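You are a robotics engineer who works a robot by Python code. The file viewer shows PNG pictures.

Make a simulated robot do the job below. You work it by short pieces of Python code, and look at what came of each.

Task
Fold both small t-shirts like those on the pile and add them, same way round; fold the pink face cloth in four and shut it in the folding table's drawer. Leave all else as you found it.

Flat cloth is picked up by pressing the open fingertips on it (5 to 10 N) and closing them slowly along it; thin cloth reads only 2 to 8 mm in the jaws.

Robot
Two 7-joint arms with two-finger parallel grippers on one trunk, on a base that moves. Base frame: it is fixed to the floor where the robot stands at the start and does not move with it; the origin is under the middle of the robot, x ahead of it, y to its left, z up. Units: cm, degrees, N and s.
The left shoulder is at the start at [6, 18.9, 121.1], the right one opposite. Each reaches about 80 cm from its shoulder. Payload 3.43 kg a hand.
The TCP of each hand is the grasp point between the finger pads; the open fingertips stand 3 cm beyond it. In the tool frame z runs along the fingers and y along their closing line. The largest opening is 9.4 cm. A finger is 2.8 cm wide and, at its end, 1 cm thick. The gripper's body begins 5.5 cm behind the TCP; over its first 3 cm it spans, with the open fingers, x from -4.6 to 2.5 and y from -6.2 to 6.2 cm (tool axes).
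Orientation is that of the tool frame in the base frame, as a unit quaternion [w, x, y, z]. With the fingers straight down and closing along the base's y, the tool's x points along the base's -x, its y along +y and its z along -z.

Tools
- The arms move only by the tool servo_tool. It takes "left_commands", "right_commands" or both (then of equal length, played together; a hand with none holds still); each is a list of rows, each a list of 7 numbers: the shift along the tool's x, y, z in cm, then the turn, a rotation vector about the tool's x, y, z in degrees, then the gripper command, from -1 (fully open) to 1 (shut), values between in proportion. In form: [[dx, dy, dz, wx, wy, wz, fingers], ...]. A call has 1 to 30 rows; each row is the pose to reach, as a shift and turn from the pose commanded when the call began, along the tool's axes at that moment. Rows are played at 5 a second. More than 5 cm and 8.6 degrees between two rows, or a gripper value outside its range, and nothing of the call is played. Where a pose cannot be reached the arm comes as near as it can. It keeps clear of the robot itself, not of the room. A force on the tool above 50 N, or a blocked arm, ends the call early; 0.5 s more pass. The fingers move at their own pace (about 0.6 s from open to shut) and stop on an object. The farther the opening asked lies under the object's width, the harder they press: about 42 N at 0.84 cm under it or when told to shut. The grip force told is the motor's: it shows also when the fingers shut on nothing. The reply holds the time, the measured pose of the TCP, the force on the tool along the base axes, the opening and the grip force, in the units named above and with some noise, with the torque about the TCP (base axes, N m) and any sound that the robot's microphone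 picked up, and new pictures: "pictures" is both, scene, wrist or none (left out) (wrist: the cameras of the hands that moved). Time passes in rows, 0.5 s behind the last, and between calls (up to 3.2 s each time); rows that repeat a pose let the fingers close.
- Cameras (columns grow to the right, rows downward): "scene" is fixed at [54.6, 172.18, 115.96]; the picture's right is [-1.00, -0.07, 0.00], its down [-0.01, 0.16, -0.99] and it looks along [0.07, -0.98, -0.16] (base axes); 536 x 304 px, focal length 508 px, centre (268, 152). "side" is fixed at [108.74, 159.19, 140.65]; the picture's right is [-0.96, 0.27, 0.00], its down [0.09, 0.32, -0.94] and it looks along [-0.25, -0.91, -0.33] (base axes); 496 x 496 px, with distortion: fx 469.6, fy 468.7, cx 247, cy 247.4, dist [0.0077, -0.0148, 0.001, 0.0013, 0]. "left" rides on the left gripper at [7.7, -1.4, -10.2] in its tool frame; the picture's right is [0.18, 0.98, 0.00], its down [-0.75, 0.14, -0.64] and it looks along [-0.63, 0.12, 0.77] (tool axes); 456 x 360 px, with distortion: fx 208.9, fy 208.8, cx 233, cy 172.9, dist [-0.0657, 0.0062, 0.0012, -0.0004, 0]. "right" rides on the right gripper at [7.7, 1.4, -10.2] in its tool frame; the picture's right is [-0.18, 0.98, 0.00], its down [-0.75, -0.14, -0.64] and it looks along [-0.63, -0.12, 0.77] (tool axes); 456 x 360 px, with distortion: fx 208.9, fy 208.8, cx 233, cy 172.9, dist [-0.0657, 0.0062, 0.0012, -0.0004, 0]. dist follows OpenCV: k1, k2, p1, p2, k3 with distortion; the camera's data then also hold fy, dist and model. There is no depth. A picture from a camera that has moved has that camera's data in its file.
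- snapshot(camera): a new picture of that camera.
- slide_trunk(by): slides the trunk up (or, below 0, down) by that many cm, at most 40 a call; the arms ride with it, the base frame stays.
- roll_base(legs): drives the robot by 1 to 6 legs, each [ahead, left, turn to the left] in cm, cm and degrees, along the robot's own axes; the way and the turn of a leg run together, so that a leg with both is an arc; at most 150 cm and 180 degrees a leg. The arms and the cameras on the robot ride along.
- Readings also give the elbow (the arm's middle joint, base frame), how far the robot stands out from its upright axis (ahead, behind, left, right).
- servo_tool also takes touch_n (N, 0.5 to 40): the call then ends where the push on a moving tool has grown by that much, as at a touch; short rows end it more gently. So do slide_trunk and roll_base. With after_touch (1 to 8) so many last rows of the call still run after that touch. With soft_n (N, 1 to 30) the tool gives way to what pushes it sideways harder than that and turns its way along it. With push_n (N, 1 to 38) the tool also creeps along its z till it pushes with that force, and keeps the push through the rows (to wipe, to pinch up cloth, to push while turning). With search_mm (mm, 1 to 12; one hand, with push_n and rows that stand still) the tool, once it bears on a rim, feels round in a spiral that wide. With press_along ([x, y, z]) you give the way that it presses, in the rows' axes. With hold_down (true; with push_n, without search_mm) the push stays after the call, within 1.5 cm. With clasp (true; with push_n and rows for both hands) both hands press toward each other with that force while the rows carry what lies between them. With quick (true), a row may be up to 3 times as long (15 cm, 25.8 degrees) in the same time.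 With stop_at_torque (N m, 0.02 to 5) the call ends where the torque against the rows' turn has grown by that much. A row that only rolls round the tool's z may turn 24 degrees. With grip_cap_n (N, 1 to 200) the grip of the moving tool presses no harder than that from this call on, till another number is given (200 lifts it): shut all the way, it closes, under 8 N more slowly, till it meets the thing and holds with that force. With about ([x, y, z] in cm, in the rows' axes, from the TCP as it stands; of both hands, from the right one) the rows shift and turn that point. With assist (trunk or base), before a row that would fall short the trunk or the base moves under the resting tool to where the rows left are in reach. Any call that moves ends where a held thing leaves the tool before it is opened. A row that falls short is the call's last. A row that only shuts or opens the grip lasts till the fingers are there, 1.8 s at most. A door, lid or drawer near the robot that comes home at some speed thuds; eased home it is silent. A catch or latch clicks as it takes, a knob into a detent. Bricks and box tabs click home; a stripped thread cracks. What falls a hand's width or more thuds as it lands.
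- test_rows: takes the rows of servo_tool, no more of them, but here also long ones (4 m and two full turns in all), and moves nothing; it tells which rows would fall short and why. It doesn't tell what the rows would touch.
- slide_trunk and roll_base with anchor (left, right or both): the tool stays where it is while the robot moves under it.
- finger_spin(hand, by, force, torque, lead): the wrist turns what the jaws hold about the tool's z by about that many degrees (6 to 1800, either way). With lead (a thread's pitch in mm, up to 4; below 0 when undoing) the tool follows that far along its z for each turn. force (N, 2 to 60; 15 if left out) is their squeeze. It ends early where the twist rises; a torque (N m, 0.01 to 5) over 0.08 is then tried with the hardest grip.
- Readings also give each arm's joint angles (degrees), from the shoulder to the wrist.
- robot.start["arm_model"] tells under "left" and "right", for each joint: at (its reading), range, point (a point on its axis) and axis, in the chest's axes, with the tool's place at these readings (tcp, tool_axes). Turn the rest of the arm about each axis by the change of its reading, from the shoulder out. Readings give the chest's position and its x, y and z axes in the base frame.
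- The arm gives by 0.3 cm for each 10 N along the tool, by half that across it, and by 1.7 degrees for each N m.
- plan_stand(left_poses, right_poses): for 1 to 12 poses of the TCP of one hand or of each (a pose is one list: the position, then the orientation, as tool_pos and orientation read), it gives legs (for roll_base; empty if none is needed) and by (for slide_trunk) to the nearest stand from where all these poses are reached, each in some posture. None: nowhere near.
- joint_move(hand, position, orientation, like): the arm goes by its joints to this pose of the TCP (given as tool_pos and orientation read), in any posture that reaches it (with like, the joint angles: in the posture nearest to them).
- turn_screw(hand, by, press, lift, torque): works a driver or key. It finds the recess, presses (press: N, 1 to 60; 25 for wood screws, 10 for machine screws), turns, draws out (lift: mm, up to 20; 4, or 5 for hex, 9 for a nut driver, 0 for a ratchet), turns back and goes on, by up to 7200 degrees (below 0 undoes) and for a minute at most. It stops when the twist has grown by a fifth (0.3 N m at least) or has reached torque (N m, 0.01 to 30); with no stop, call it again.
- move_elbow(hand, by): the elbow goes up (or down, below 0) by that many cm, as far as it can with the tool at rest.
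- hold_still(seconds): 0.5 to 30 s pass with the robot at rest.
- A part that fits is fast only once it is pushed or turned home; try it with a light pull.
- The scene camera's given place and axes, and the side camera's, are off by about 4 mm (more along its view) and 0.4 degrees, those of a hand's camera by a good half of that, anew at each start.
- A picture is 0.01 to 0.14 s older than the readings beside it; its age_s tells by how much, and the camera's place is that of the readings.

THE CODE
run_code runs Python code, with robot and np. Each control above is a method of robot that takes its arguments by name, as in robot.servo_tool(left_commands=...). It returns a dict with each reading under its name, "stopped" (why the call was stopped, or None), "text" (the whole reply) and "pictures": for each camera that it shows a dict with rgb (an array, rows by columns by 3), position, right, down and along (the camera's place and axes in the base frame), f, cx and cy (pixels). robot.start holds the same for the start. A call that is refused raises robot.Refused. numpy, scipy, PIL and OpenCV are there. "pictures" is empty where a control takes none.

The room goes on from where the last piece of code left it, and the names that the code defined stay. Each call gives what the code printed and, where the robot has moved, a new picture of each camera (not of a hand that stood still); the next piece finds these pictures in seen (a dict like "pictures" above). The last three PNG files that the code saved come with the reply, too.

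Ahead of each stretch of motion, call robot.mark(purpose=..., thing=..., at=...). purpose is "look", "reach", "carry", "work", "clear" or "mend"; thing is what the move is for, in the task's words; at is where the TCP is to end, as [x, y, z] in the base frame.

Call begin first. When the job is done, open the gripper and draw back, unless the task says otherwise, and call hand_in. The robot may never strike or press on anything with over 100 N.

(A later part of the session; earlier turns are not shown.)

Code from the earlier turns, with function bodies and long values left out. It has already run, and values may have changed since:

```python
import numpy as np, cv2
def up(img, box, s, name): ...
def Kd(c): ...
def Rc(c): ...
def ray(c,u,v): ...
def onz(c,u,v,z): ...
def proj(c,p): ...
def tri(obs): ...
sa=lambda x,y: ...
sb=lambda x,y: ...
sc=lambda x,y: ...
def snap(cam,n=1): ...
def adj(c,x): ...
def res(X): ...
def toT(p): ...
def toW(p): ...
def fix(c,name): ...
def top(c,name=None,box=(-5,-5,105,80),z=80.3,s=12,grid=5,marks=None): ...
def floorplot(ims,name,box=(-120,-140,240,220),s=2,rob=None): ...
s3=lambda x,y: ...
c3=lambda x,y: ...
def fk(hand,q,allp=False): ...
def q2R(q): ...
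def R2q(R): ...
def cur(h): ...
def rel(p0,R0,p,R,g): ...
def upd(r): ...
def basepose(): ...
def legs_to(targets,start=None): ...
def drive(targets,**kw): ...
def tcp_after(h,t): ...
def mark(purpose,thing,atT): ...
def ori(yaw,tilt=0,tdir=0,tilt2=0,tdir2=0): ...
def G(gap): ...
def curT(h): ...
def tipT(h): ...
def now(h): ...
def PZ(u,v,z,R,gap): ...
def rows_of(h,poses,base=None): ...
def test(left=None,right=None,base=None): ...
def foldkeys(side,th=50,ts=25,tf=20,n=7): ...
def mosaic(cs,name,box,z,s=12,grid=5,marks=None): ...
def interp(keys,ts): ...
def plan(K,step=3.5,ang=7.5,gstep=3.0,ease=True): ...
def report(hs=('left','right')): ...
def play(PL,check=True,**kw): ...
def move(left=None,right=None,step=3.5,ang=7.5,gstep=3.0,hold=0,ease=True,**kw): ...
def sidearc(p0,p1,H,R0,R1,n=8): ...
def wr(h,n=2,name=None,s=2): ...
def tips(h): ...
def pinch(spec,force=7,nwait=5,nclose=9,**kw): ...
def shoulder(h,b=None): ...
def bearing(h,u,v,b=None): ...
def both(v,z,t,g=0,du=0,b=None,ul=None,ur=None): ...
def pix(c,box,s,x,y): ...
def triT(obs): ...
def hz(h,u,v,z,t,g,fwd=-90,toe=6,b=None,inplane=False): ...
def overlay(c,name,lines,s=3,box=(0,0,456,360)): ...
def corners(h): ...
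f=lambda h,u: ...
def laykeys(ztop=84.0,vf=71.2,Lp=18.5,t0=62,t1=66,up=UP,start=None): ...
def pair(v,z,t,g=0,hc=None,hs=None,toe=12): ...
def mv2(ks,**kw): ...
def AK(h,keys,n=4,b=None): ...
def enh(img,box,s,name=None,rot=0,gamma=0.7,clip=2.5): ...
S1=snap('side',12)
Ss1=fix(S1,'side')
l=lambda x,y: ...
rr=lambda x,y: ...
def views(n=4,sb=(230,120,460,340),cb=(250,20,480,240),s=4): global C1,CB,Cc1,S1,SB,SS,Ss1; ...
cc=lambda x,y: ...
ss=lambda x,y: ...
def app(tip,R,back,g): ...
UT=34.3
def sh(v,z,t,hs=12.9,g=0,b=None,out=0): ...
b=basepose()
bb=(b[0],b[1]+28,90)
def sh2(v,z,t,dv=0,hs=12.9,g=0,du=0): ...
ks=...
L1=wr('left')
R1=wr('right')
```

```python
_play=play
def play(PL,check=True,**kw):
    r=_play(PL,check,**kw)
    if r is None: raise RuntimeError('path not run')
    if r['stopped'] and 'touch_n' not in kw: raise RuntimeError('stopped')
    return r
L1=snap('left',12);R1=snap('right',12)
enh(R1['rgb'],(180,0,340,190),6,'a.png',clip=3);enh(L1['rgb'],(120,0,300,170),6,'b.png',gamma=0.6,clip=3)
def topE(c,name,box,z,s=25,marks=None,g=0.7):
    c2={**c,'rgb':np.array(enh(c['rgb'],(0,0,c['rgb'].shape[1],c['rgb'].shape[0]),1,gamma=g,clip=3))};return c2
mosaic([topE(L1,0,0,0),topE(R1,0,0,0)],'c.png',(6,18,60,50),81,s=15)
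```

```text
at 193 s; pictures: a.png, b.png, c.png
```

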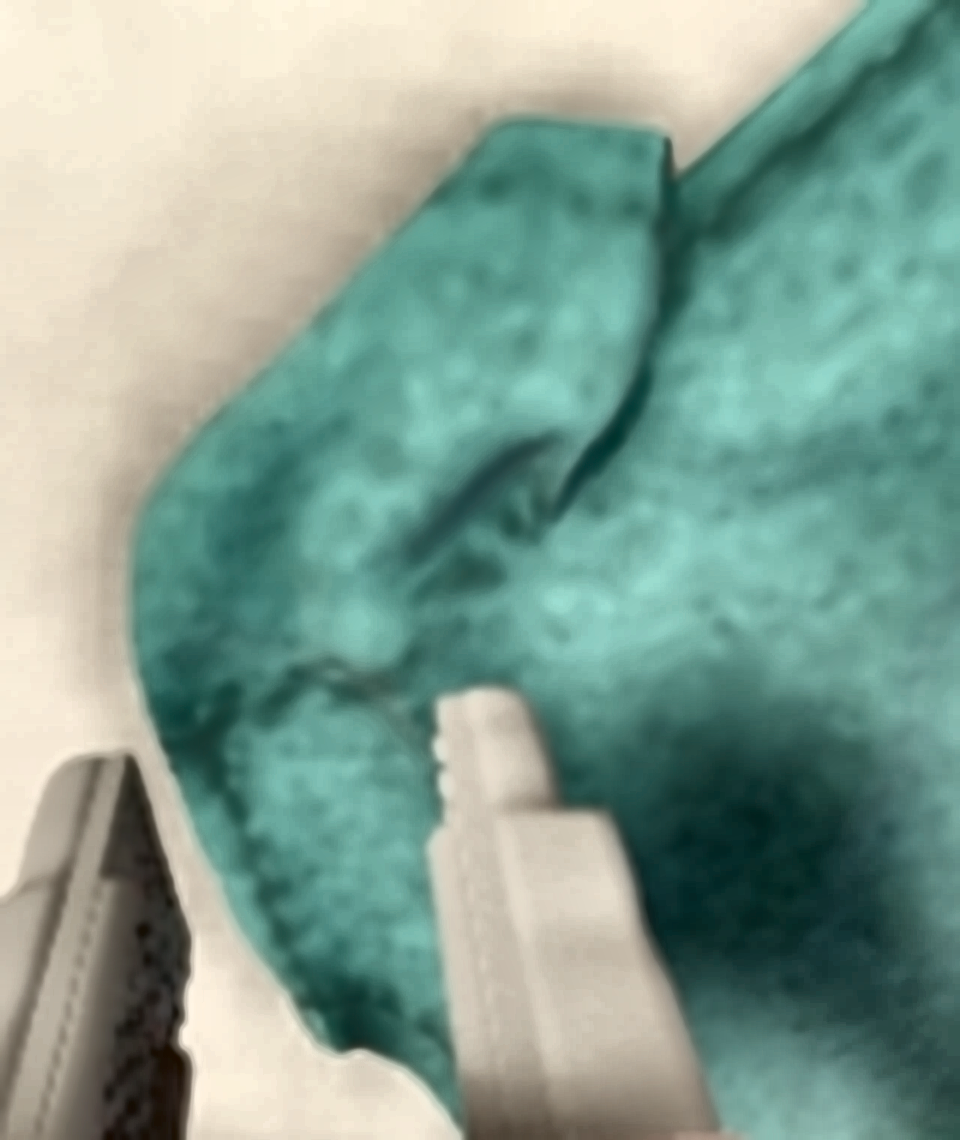

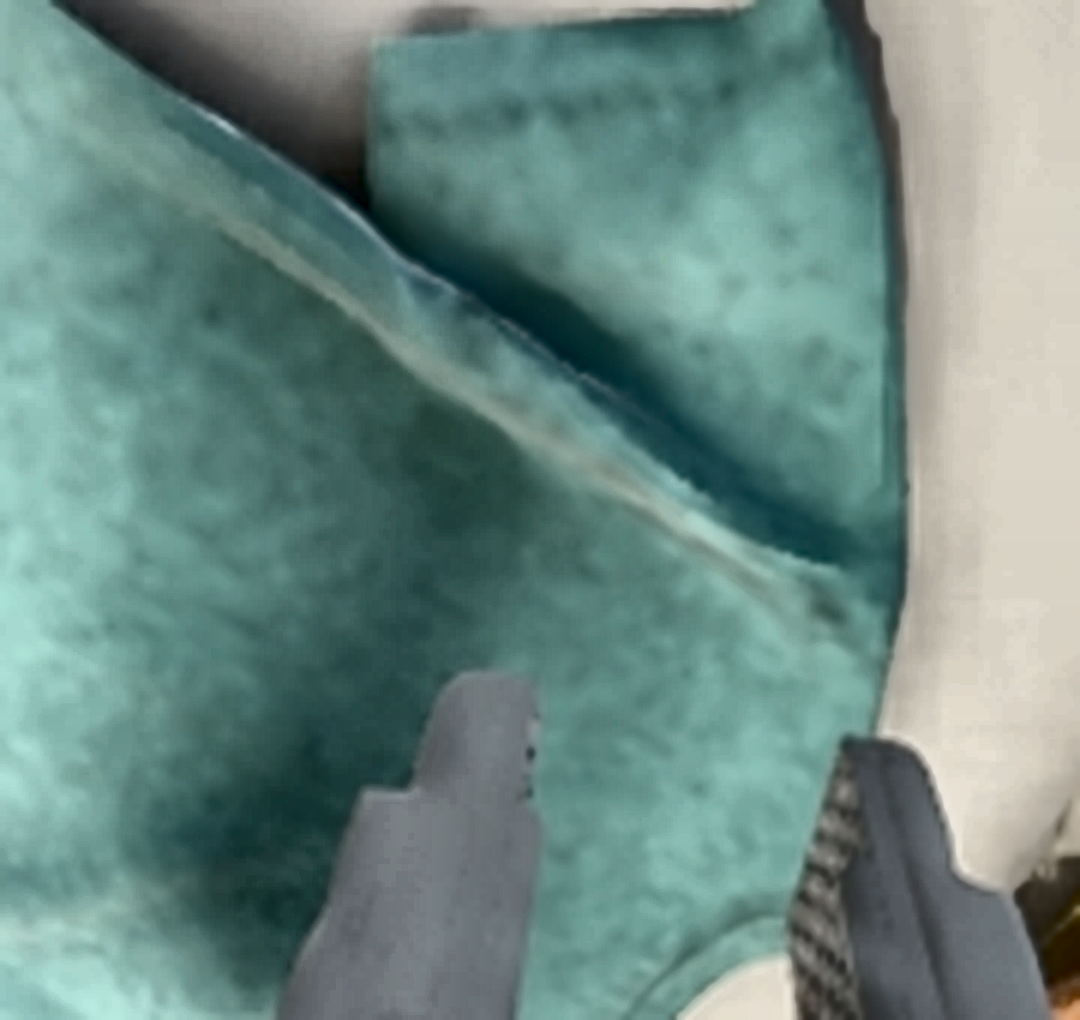

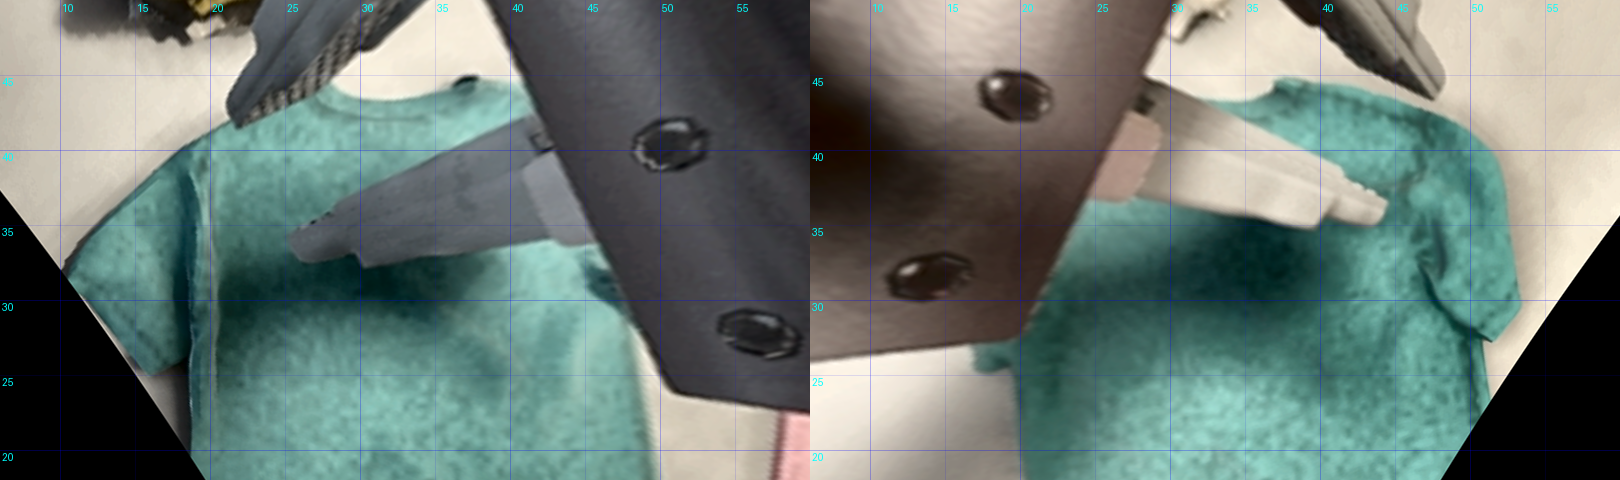

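```python
H0=np.array([36.45,1.8]);AX=94.9
def SF(s,t):
    a=np.radians(AX);return H0+t*np.array([np.cos(a),np.sin(a)])+s*np.array([np.sin(a),-np.cos(a)])
def SZ(s,t,z): return [*SF(s,t),z]
def toS(p):
    a=np.radians(AX);d=np.array(p[:2])-H0;return np.array([d@[np.sin(a),-np.cos(a)],d@[np.cos(a),np.sin(a)]])
Rf=ori(AX)
bT=(*SF(0,-25.5),AX);print(bT,toS([52.7,33]),toS([52.4,4.2]),toS([20.5,-0.3]),toS([47.6,42.2]),toS([19.5,40.7]))
def foldtest(base):
    for s in (1,-1):
        o=AX-90*s
        hem=[PZ(*SZ(s*14.3,4,83),Rf,3),PZ(*SZ(s*14.3,4,80.4),Rf,3)]+sidearc(SZ(s*13,4,80.4),SZ(s*6,4,82),2.6,Rf,ori(AX,45,o))
        slv=[PZ(*SZ(s*20,31,84),Rf,3),PZ(*SZ(s*20,31,80.4),Rf,3)]+sidearc(SZ(s*19,31,80.4),SZ(s*0.5,31,82.7),7,Rf,ori(AX,30,o,20,AX))
        print(s,(test(left=hem,right=slv,base=base) if s>0 else test(left=slv,right=hem,base=base))[:200])
foldtest((*bT,0));foldtest((*bT,-6))
```

```text
(np.float64(38.628131540002876), np.float64(-23.60680505286811), 94.9) [18.85561906 29.69794824] [16.09670809  1.02882879] [-16.07108301  -0.7299252 ] [14.56009375 39.29995127] [-13.56533446  40.20564887]
1 right hand would fall short: row 10 (row 10: joint 6 at its end (1 is at the shoulder); short by 1.3 cm and 2.0 degrees; the last pose is in reach with the trunk moved by -35.0 cm; with assist the rob
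-1 left hand would fall short: row 10 (row 10: joint 6 at its end (1 is at the shoulder); short by 1.2 cm and 2.0 degrees; the last pose is in reach with the trunk moved by -35.0 cm; with assist the robo
1 every row is in reach
-1 every row is in reach
at 193 s; pictures: scene, side
```

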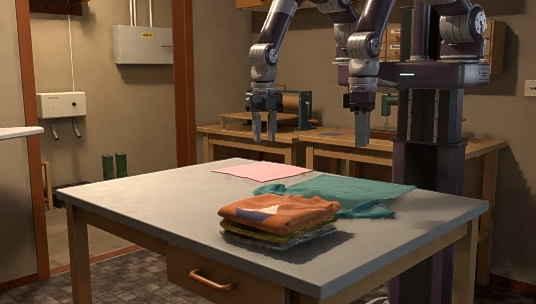

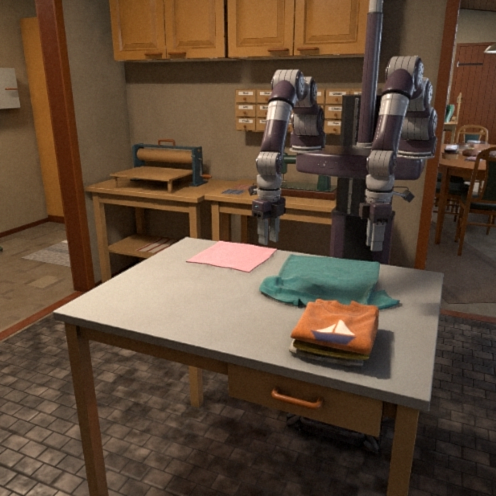

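```python
mark('reach','teal t-shirt',SZ(14.1,4.3,83.4))
r=drive([bT]);r=upd(robot.slide_trunk(by=-6))
r=move(left=[PZ(*SZ(-2,12,89),ori(70),3.3),PZ(*SZ(8,5.5,86),Rf,3.3),PZ(*SZ(14.0,4.3,82.2),Rf,3.3)],right=[PZ(*SZ(17,27,89),ori(130),3.8),PZ(*SZ(18,29.5,87),ori(105),4),PZ(*SZ(17.8,30,85.5),Rf,4)])
L1=snap('left',6);R1=snap('right',8)
top(topE(R1,0,0,0),'a.png',(38,20,62,46),82,s=30,marks=tips('right'));top(topE(L1,0,0,0),'b.png',(28,-3,60,22),80.5,s=28,marks=tips('left'))
views(n=6,sb=(245,255,335,315),cb=(235,165,345,215),s=10) if False else None
C1=snap('scene',6);enh(C1['rgb'],(235,150,345,215),10,'c.png')
```

```text
base [ 38.7 -23.3  94.8] None
["left joints allow a turn about the tool's z of: [220.0, -120.0]", "right joints allow a turn about the tool's z of: [170.0, -170.0]", 'stops so far: 1']
  left tip [50.04  7.36 82.19] dir [-0. -0. -1.] gap 3.3 grip 0.0 F [0.2 0.2 0.3] q [-54, 61, 11, 93, 0, 15, 54]
  right tip [51.62 33.2  85.37] dir [ 0. -0. -1.] gap 3.9 grip 0.1 F [-0.  -0.3  0.1] q [-2, 63, 16, 64, 0, 37, 1]
at 200 s; pictures: scene, right, left, side, a.png, b.png, c.png
```

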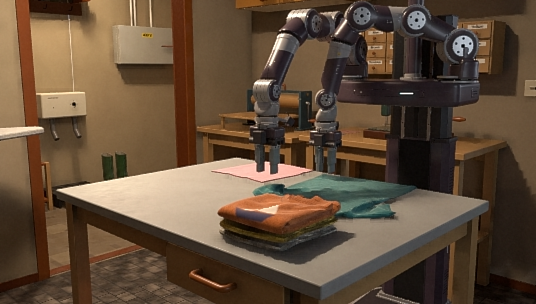

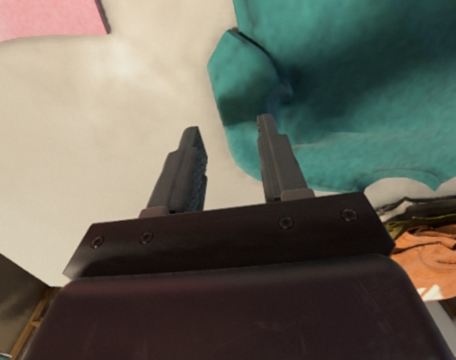

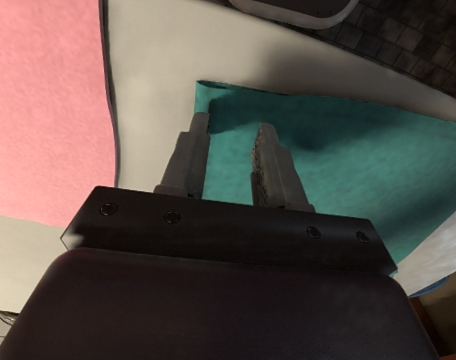

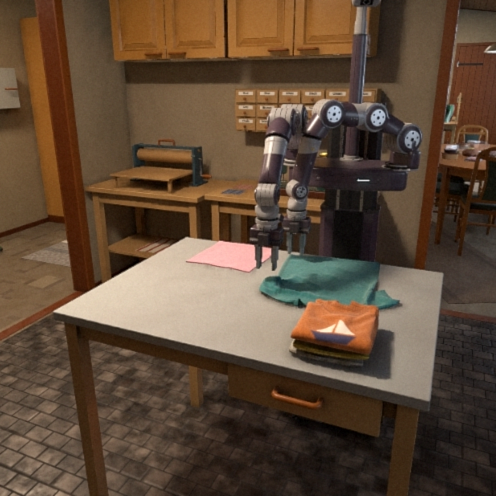

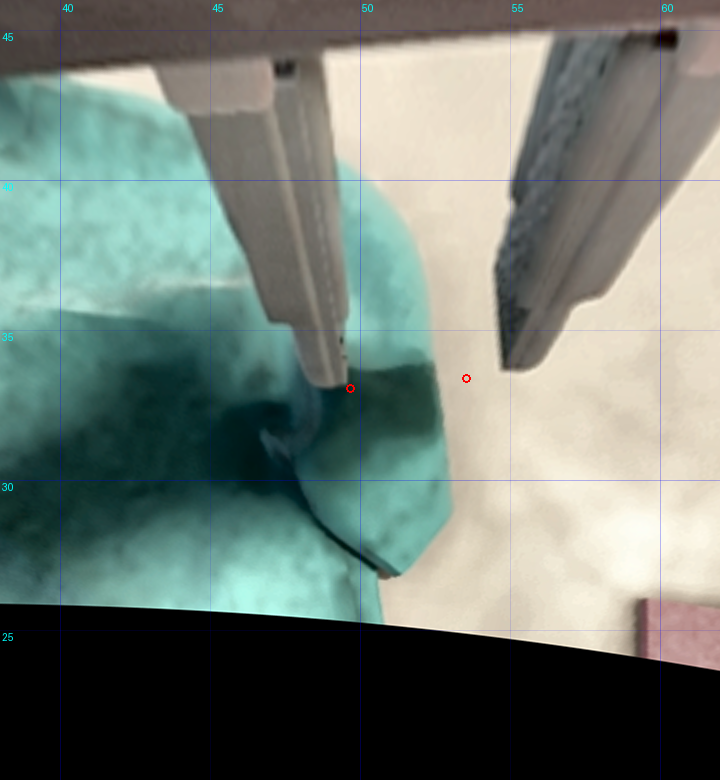

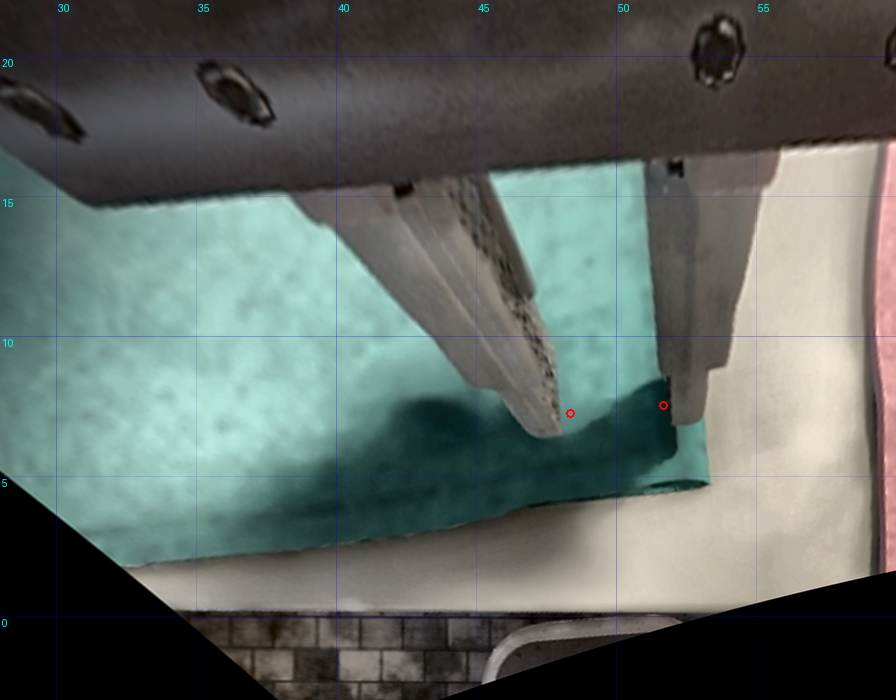

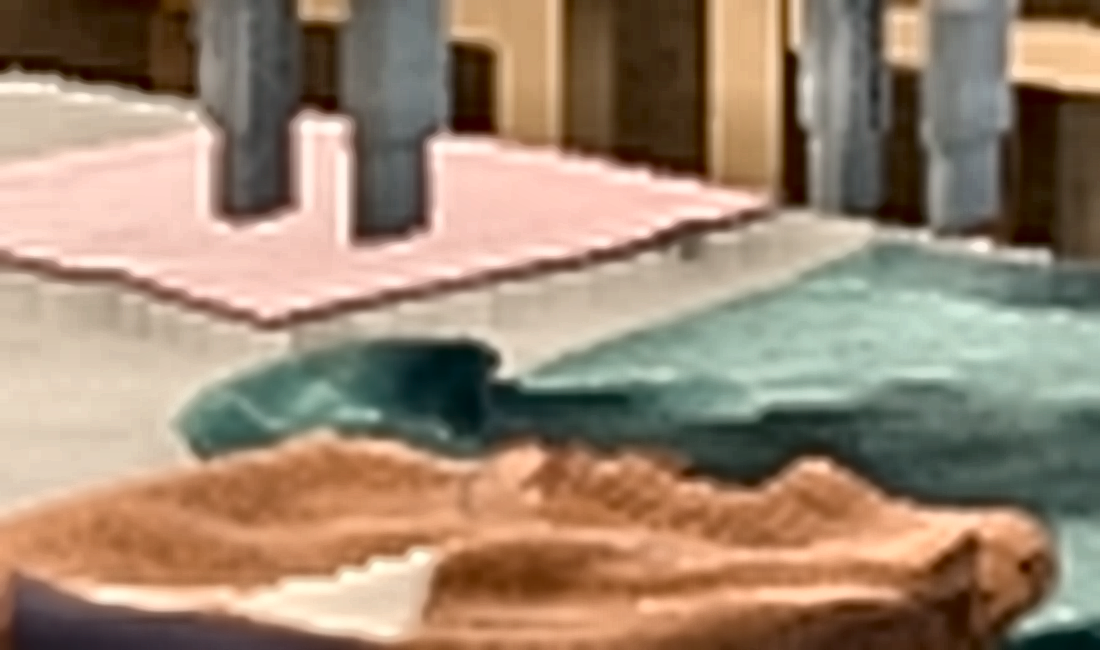

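```python
H0=np.array([36.85,2.2])
mark('work','teal t-shirt',[58.5,36.5,83.8])
Rw=ori(122)
r=move(right=[PZ(47,29.5,85,ori(112),0.3),PZ(45.8,28.6,81.4,Rw,0.3)])
r=move(right=[PZ(49.5,30.3,81.2,Rw,0.3),PZ(54,33,80.8,Rw,0.3),PZ(58.5,36,80.7,Rw,0.3),PZ(58,35.5,85,Rw,3.3)],step=1.6,gstep=1.5)
R1=snap('right',8);S1=snap('side',6)
mosaic([topE(R1,0,0,0),topE(fix(S1,'side'),0,0,0)],'a.png',(36,18,66,48),80.5,s=24,marks=tips('right'));C1=snap('scene',6);enh(C1['rgb'],(225,150,345,215),10,'c.png')
```

```text
NOT RUN: right hand would fall short: row 3, 4, 5 (row 3: the arm would meet the other arm; short by 2.2 cm and 6.0 degrees; the last pose is in reach with the trunk moved by -15.0 cm; with assist the robot looks for a place from which the rows are in reach)
Traceback (most recent call last):
  File "code71", line 5, in <module>
    r=move(right=[PZ(47,29.5,85,ori(112),0.3),PZ(45.8,28.6,81.4,Rw,0.3)])
  File "code12", line 42, in move
    return play(PL,**kw)
  File "code68", line 5, in play
    if r is None: raise RuntimeError('path not run')
                  ^^^^^^^^^^^^^^^^^^^^^^^^^^^^^^^^^^
RuntimeError: path not run
at 200 s; pictures: scene, side
```

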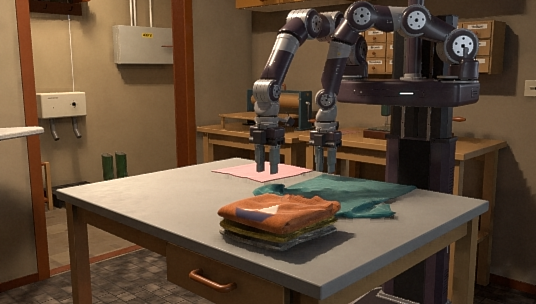

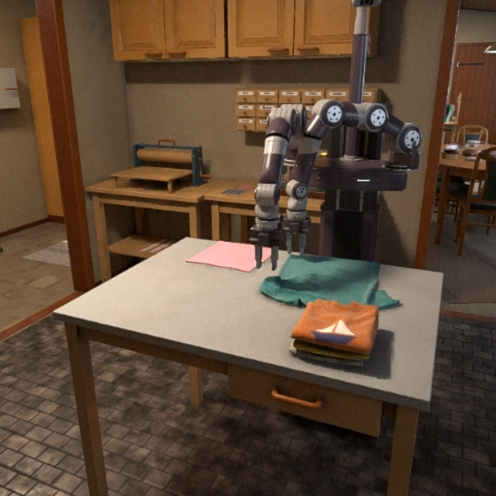

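```python
Rw=ori(122,24,200)
k1=[PZ(47.5,29.5,85,ori(112,20,200),0.3),PZ(45.8,28.6,81.7,Rw,0.3)]
k2=[PZ(49.5,30.3,81.5,Rw,0.3),PZ(54,33,81.1,ori(122,18,200),0.3),PZ(58.5,36,80.9,ori(122,8,200),0.3),PZ(58,35.5,85,ori(122),3.3)]
print(test(right=k1+k2))
r=move(right=k1)
r=move(right=k2,step=1.6,gstep=1.5)
R1=snap('right',8);S1=snap('side',6)
mosaic([topE(R1,0,0,0),topE(fix(S1,'side'),0,0,0)],'a.png',(36,18,66,48),80.5,s=24,marks=tips('right'));C1=snap('scene',6);enh(C1['rgb'],(225,150,345,215),10,'c.png')
```

```text
every row is in reach
["right joints allow a turn about the tool's z of: [230.0, -120.0]", 'stops so far: 1']
  right tip [45.81 28.65 81.75] dir [-0.38 -0.14 -0.91] gap 0.26 grip 0.1 F [-0.2 -0.1  0.2] q [2, 69, 20, 60, 34, 44, -57]
["right joints allow a turn about the tool's z of: [200.0, -140.0]", 'stops so far: 1']
  right tip [58.   35.5  84.96] dir [-0.  0. -1.] gap 3.26 grip 0.1 F [-0.2 -0.1 -0.1] q [6, 67, 15, 56, 0, 41, -33]
at 204 s; pictures: scene, right, side, a.png, c.png
```

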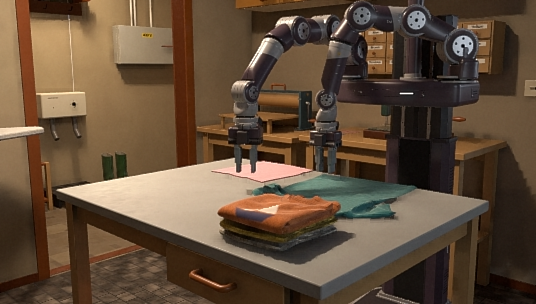

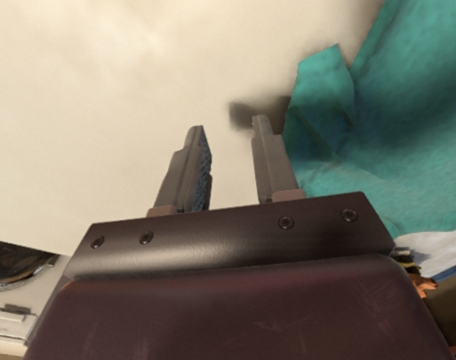

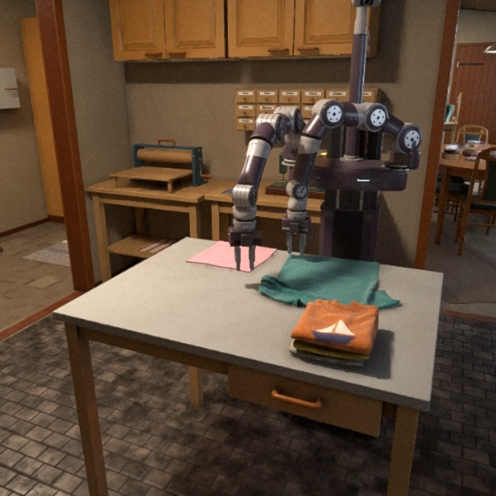

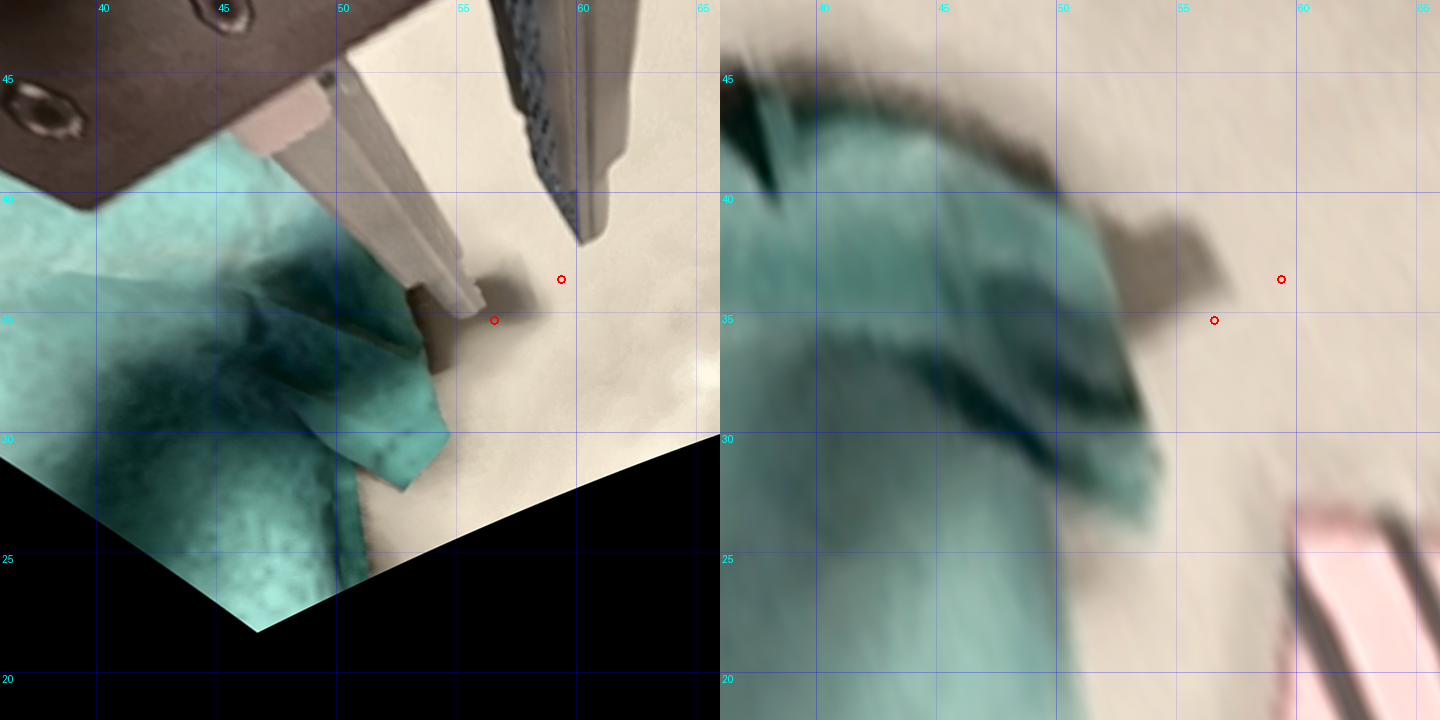

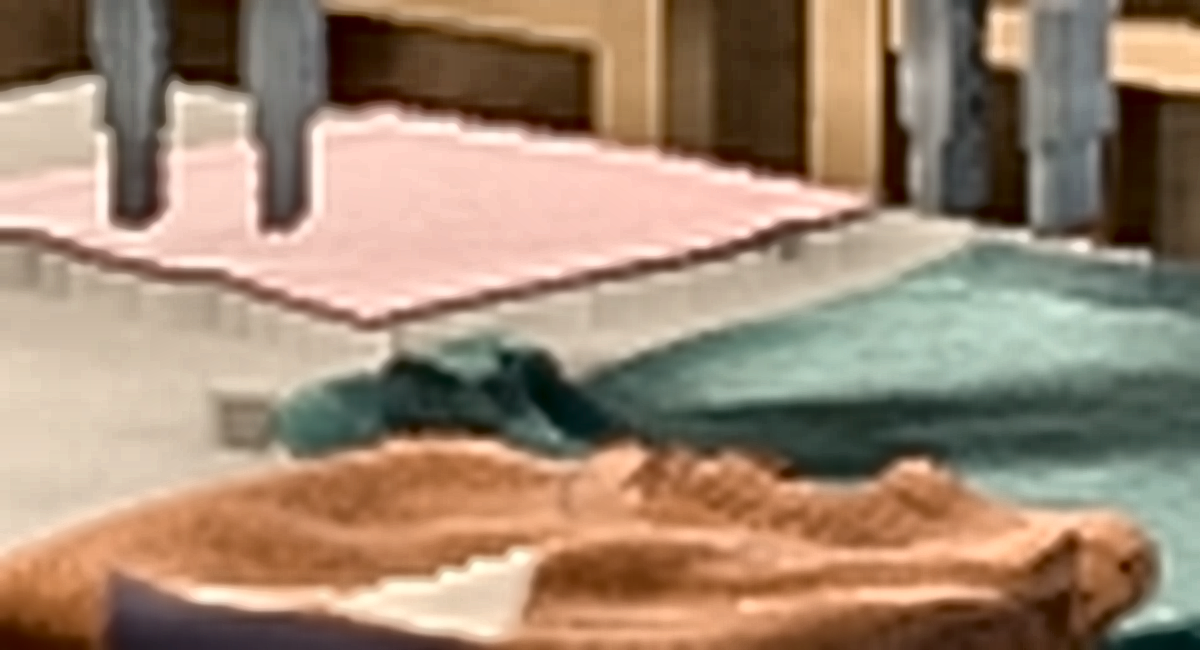

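```python
import inspect
print(report())
```

```text
  left tip [49.98  7.33 82.2 ] dir [-0. -0. -1.] gap 3.3 grip 0.1 F [ 0.2 -0.1  0.1] q [-54, 61, 11, 93, 0, 15, 54]
  right tip [58.   35.5  84.96] dir [-0.  0. -1.] gap 3.26 grip 0.1 F [-0.2 -0.1 -0.1] q [6, 67, 15, 56, 0, 41, -33]
None
at 204 s; pictures: none, as the robot has not moved
```

```python
R1=wr('right',4,'c.png',2); L1=wr('left',4)
views()
print(SB,CB)
```

```text
(230, 120, 460, 340) (250, 20, 480, 240)
at 204 s; pictures: c.png, a.png, b.png
```

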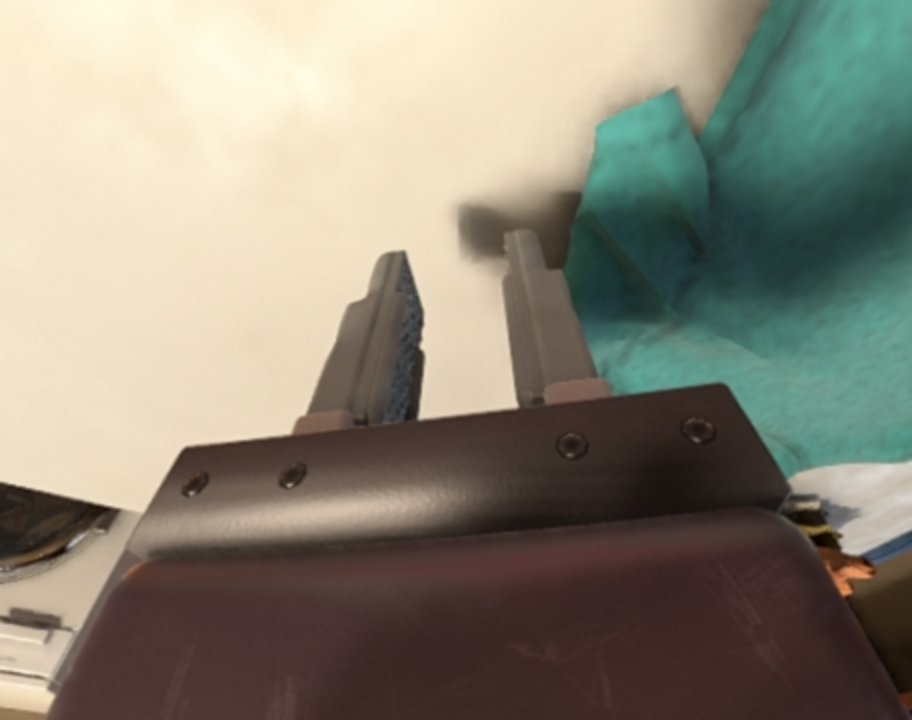

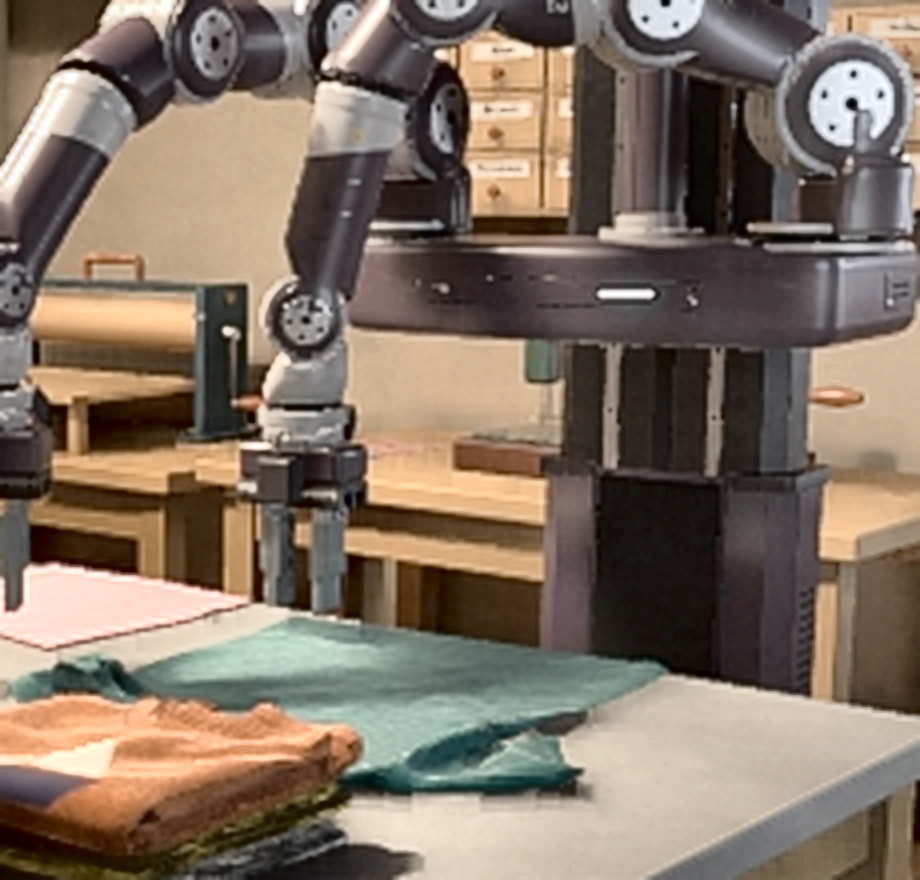

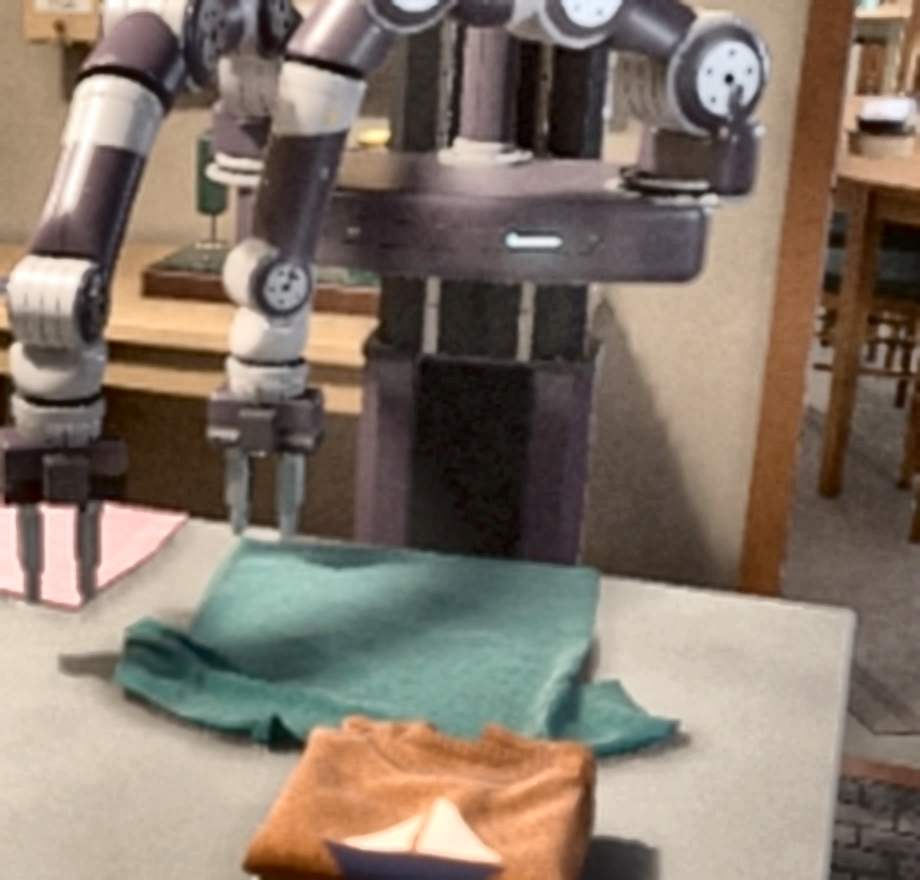

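```python
mosaic([R1,Ss1],'a.png',(40,20,62,48),81.3,s=24,grid=2)
mosaic([Ss1],'b.png',(5,-5,65,52),80.6,s=16,grid=5)
enh(R1['rgb'],(260,20,456,250),4,'c.png',gamma=0.7,clip=3)
```

```text
at 204 s; pictures: a.png, b.png, c.png
```

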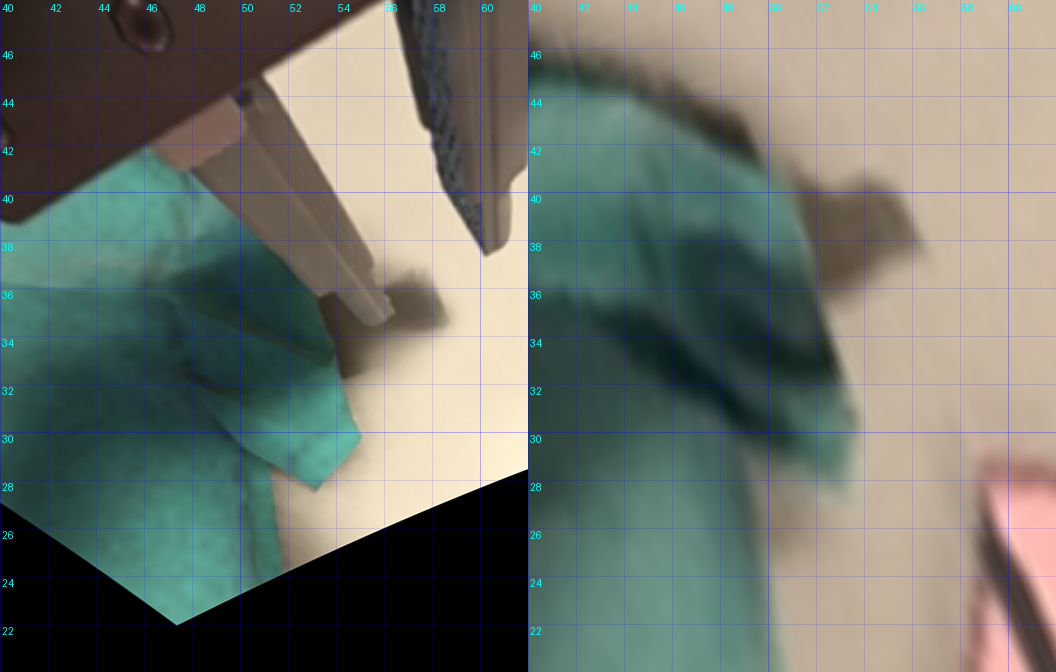

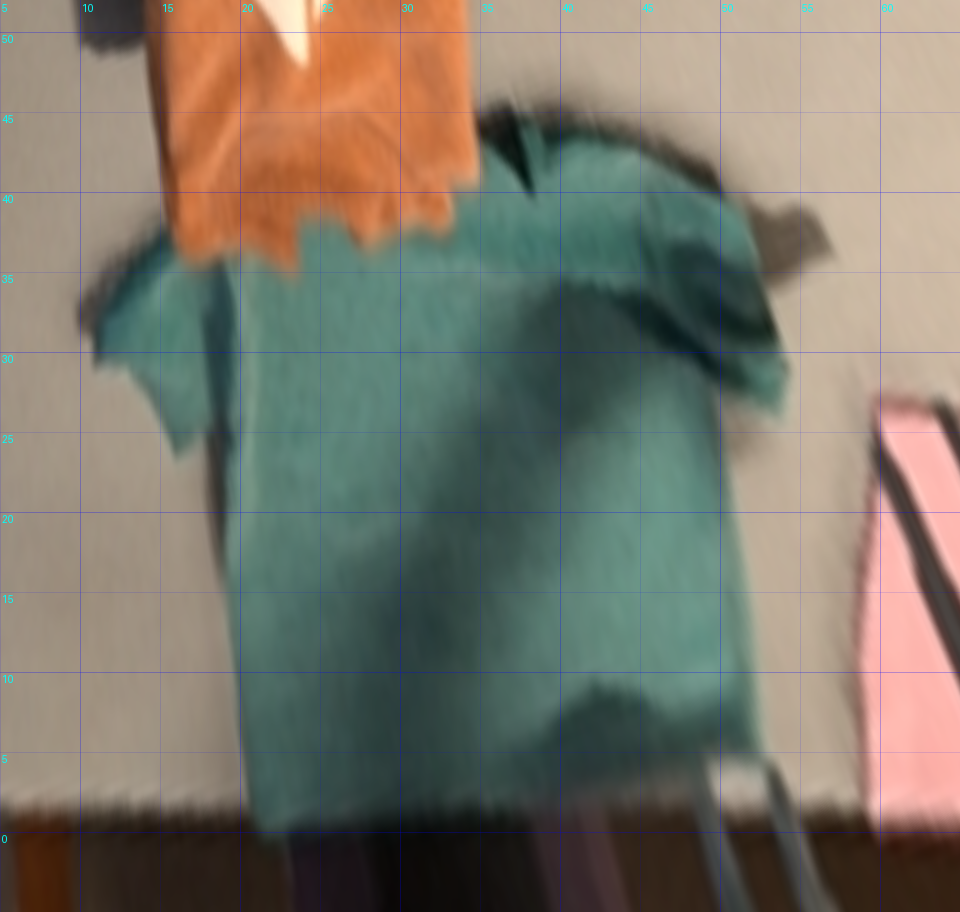

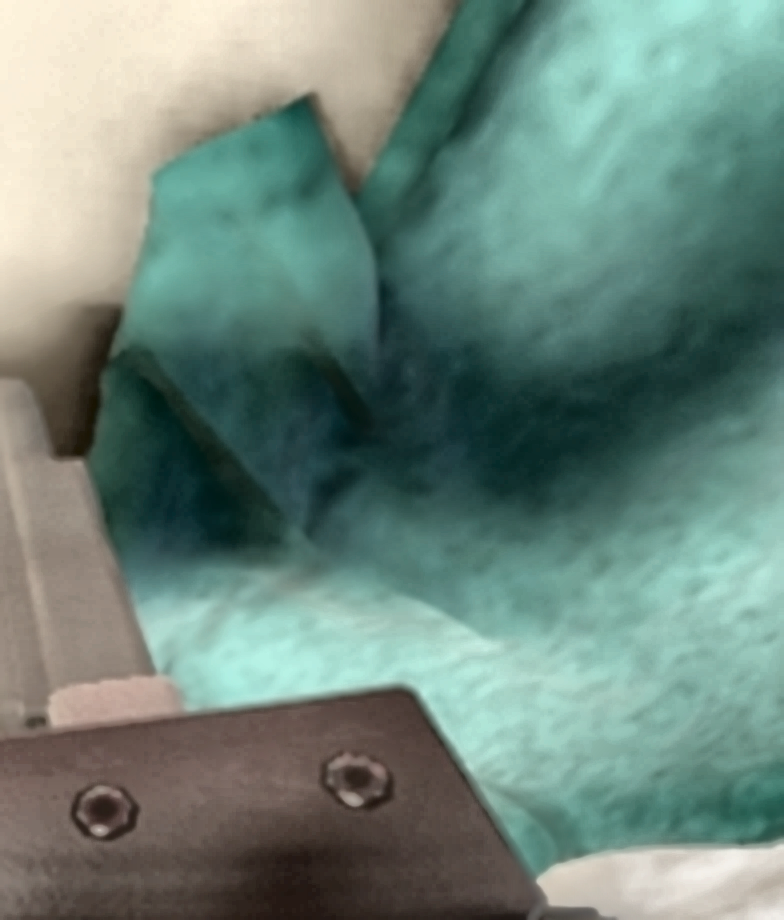

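```python
Rr=ori(108)
print(test(left=[PZ(50.6,7.9,80.9,Rf,3.3)],right=[PZ(51.75,34.9,81.5,Rr,3.3)]))
# planned fold, tested ahead
pl0=SF(12.8,4.5);pr0=SF(17.0,31.3)
print(pl0,pr0,toS([51.75,34.9]))
```

```text
every row is in reach
[49.21884364  7.77689045] [51.11432034 34.83769546] [17.6386783  31.30777903]
at 204 s; pictures: scene, side
```

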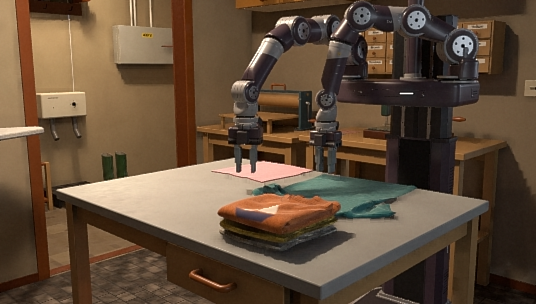

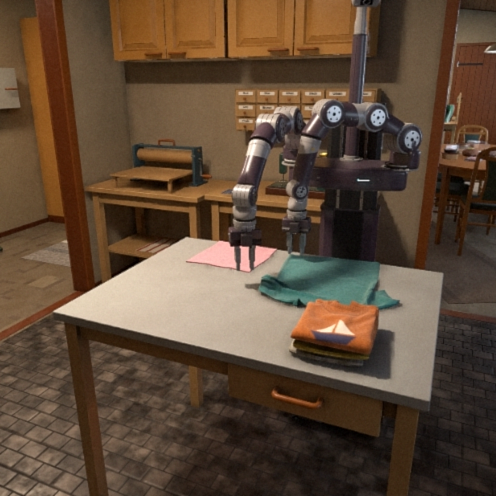

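```python
def foldtest(Lk,Rk,stepn=3.0):
    K={'left':Lk,'right':Rk}
    PL=plan(K,stepn,7.5)
    N=len(PL['left']);idx=sorted(set(list(range(0,N,int(np.ceil(N/28))))+[N-1]))
    return test(left=[PL['left'][i] for i in idx],right=[PL['right'][i] for i in idx])
for tf in (0,10,20):
  for yaw in (82,90):
    l0=SZ(12.8,4.5,80.3);r0=SZ(17.3,31.3,80.3)
    Lk=[(np.array(l0),Rf,0)]+sidearc(l0,SZ(6,4.5,82),3,Rf,ori(AX,45,AX-90))
    Rk=[(np.array(r0),Rr,0)]+sidearc(r0,SZ(2.2,31.3,83),7.5,Rr,ori(yaw,33,AX-90,tf,AX))
    print(tf,yaw,foldtest(Lk,Rk))
```

```text
0 82 right hand would fall short: row 7, 8, 9, 10 (row 7: joint 6 at its end (1 is at the shoulder); short by 2.5 cm and 4.0 degrees; no clear posture reaches the last pose from here; it does with the base 20.0 cm ahead and 0.0 to the left and the trunk moved by -30.0; with assist the robot looks for a place from which the rows are in reach)
0 90 right hand would fall short: row 6, 7, 8, 9, 10 (row 6: joint 6 at its end (1 is at the shoulder); short by 0.4 cm and 1.0 degrees; no clear posture reaches the last pose from here; it does with the base 20.0 cm ahead and 0.0 to the left and the trunk moved by -30.0; with assist the robot looks for a place from which the rows are in reach)
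10 82 right hand would fall short: row 8, 9, 10 (row 8: joint 6 at its end (1 is at the shoulder); short by 1.0 cm and 2.0 degrees; no clear posture reaches the last pose from here; it does with the base 7.1 cm ahead and 7.1 to the left and the trunk moved by -30.0; with assist the robot looks for a place from which the rows are in reach)
10 90 right hand would fall short: row 8, 9, 10 (row 8: joint 6 at its end (1 is at the shoulder); short by 1.4 cm and 2.0 degrees; no clear posture reaches the last pose from here; it does with the base 7.1 cm ahead and 7.1 to the left and the trunk moved by -30.0; with assist the robot looks for a place from which the rows are in reach)
20 82 right hand would fall short: row 10 (row 10: joint 6 at its end (1 is at the shoulder); short by 1.2 cm and 3.0 degrees; no clear posture reaches the last pose from here; it does with the base 10.0 cm ahead and 0.0 to the left and the trunk moved by -30.0; with assist the robot looks for a place from which the rows are in reach)
20 90 right hand would fall short: row 10 (row 10: joint 6 at its end (1 is at the shoulder); short by 1.3 cm and 2.0 degrees; no clear posture reaches the last pose from here; it does with the base 10.0 cm ahead and 0.0 to the left and the trunk moved by -30.0; with assist the robot looks for a place from which the rows are in reach)
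at 204 s; pictures: scene, side
```

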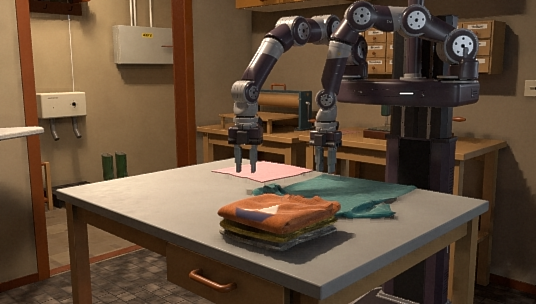

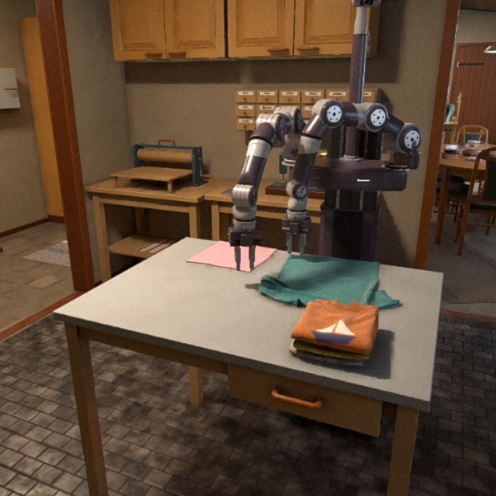

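```python
for tt,tf in ((30,25),(33,30),(25,20),(38,35)):
  for yaw in (82,):
    Rk=[(np.array(r0),Rr,0)]+sidearc(r0,SZ(2.2,31.3,83),7.5,Rr,ori(yaw,tt,AX-90,tf,AX))
    print(tt,tf,yaw,foldtest(Lk,Rk)[:200])
```

```text
30 25 82 every row is in reach
33 30 82 every row is in reach
25 20 82 every row is in reach
38 35 82 right hand would fall short: row 9, 10 (row 9: joint 6 at its end (1 is at the shoulder); short by 0.5 cm and 1.0 degrees; no clear posture reaches the last pose from here; it does with the base 10.0
at 204 s; pictures: scene, side
```

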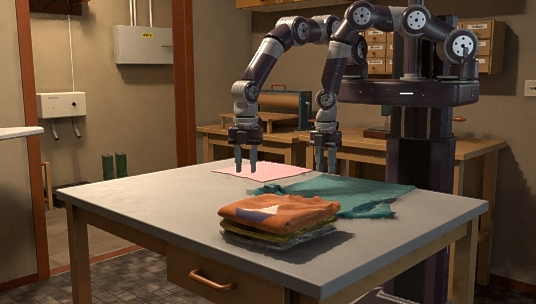

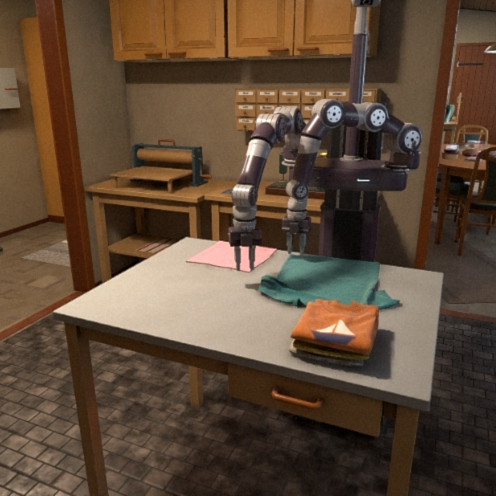

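```python
mark('reach','teal t-shirt, right sleeve and hem corner',[51.75,34.9,83])
move(left=[PZ(50.3,7.6,82.0,Rf,3.3),PZ(50.6,7.9,81.6,Rf,3.3),PZ(50.6,7.9,80.9,Rf,3.3)],
     right=[PZ(53.2,35.1,84.8,ori(112),3.3),PZ(51.9,34.9,83.4,Rr,3.3),PZ(51.75,34.9,81.3,Rr,3.3)],step=2.5)
pinch({'left':([50.6,7.9,80.8],180,1),'right':([51.75,34.9,81.0],None,0)},force=7,nclose=7)
R1=wr('right',3,'c.png',2);L1=wr('left',3,'a.png',2)
S1=snap('side',4);enh(S1['rgb'],SB,4,'b.png',gamma=0.75,clip=2)
```

```text
["left joints allow a turn about the tool's z of: [220.0, -110.0]", "right joints allow a turn about the tool's z of: [180.0, -160.0]", 'stops so far: 1']
  left tip [50.62  7.9  80.91] dir [ 0.  0. -1.] gap 3.3 grip 0.1 F [ 0.  -0.2  0.1] q [-54, 64, 11, 90, 0, 15, 55]
  right tip [51.75 34.8  81.34] dir [ 0.   -0.01 -1.  ] gap 3.26 grip 0.0 F [-0.2 -0.   0.4] q [-1, 73, 15, 52, 0, 40, -12]
["left joints allow a turn about the tool's z of: [220.0, -120.0]", "right joints allow a turn about the tool's z of: [180.0, -160.0]", 'stops so far: 1']
  left tip [49.33  7.77 80.25] dir [ 0.01  0.01 -1.  ] gap 0.48 grip 12.7 F [2.2 0.5 7.2] q [-53, 64, 12, 91, 0, 12, 53]
  right tip [51.71 34.95 80.08] dir [-0. -0. -1.] gap 0.38 grip 8.5 F [-2.  -0.4  7.2] q [-1, 76, 14, 50, 0, 40, -12]
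at 209 s; pictures: scene, right, left, side, c.png, a.png, b.png
```

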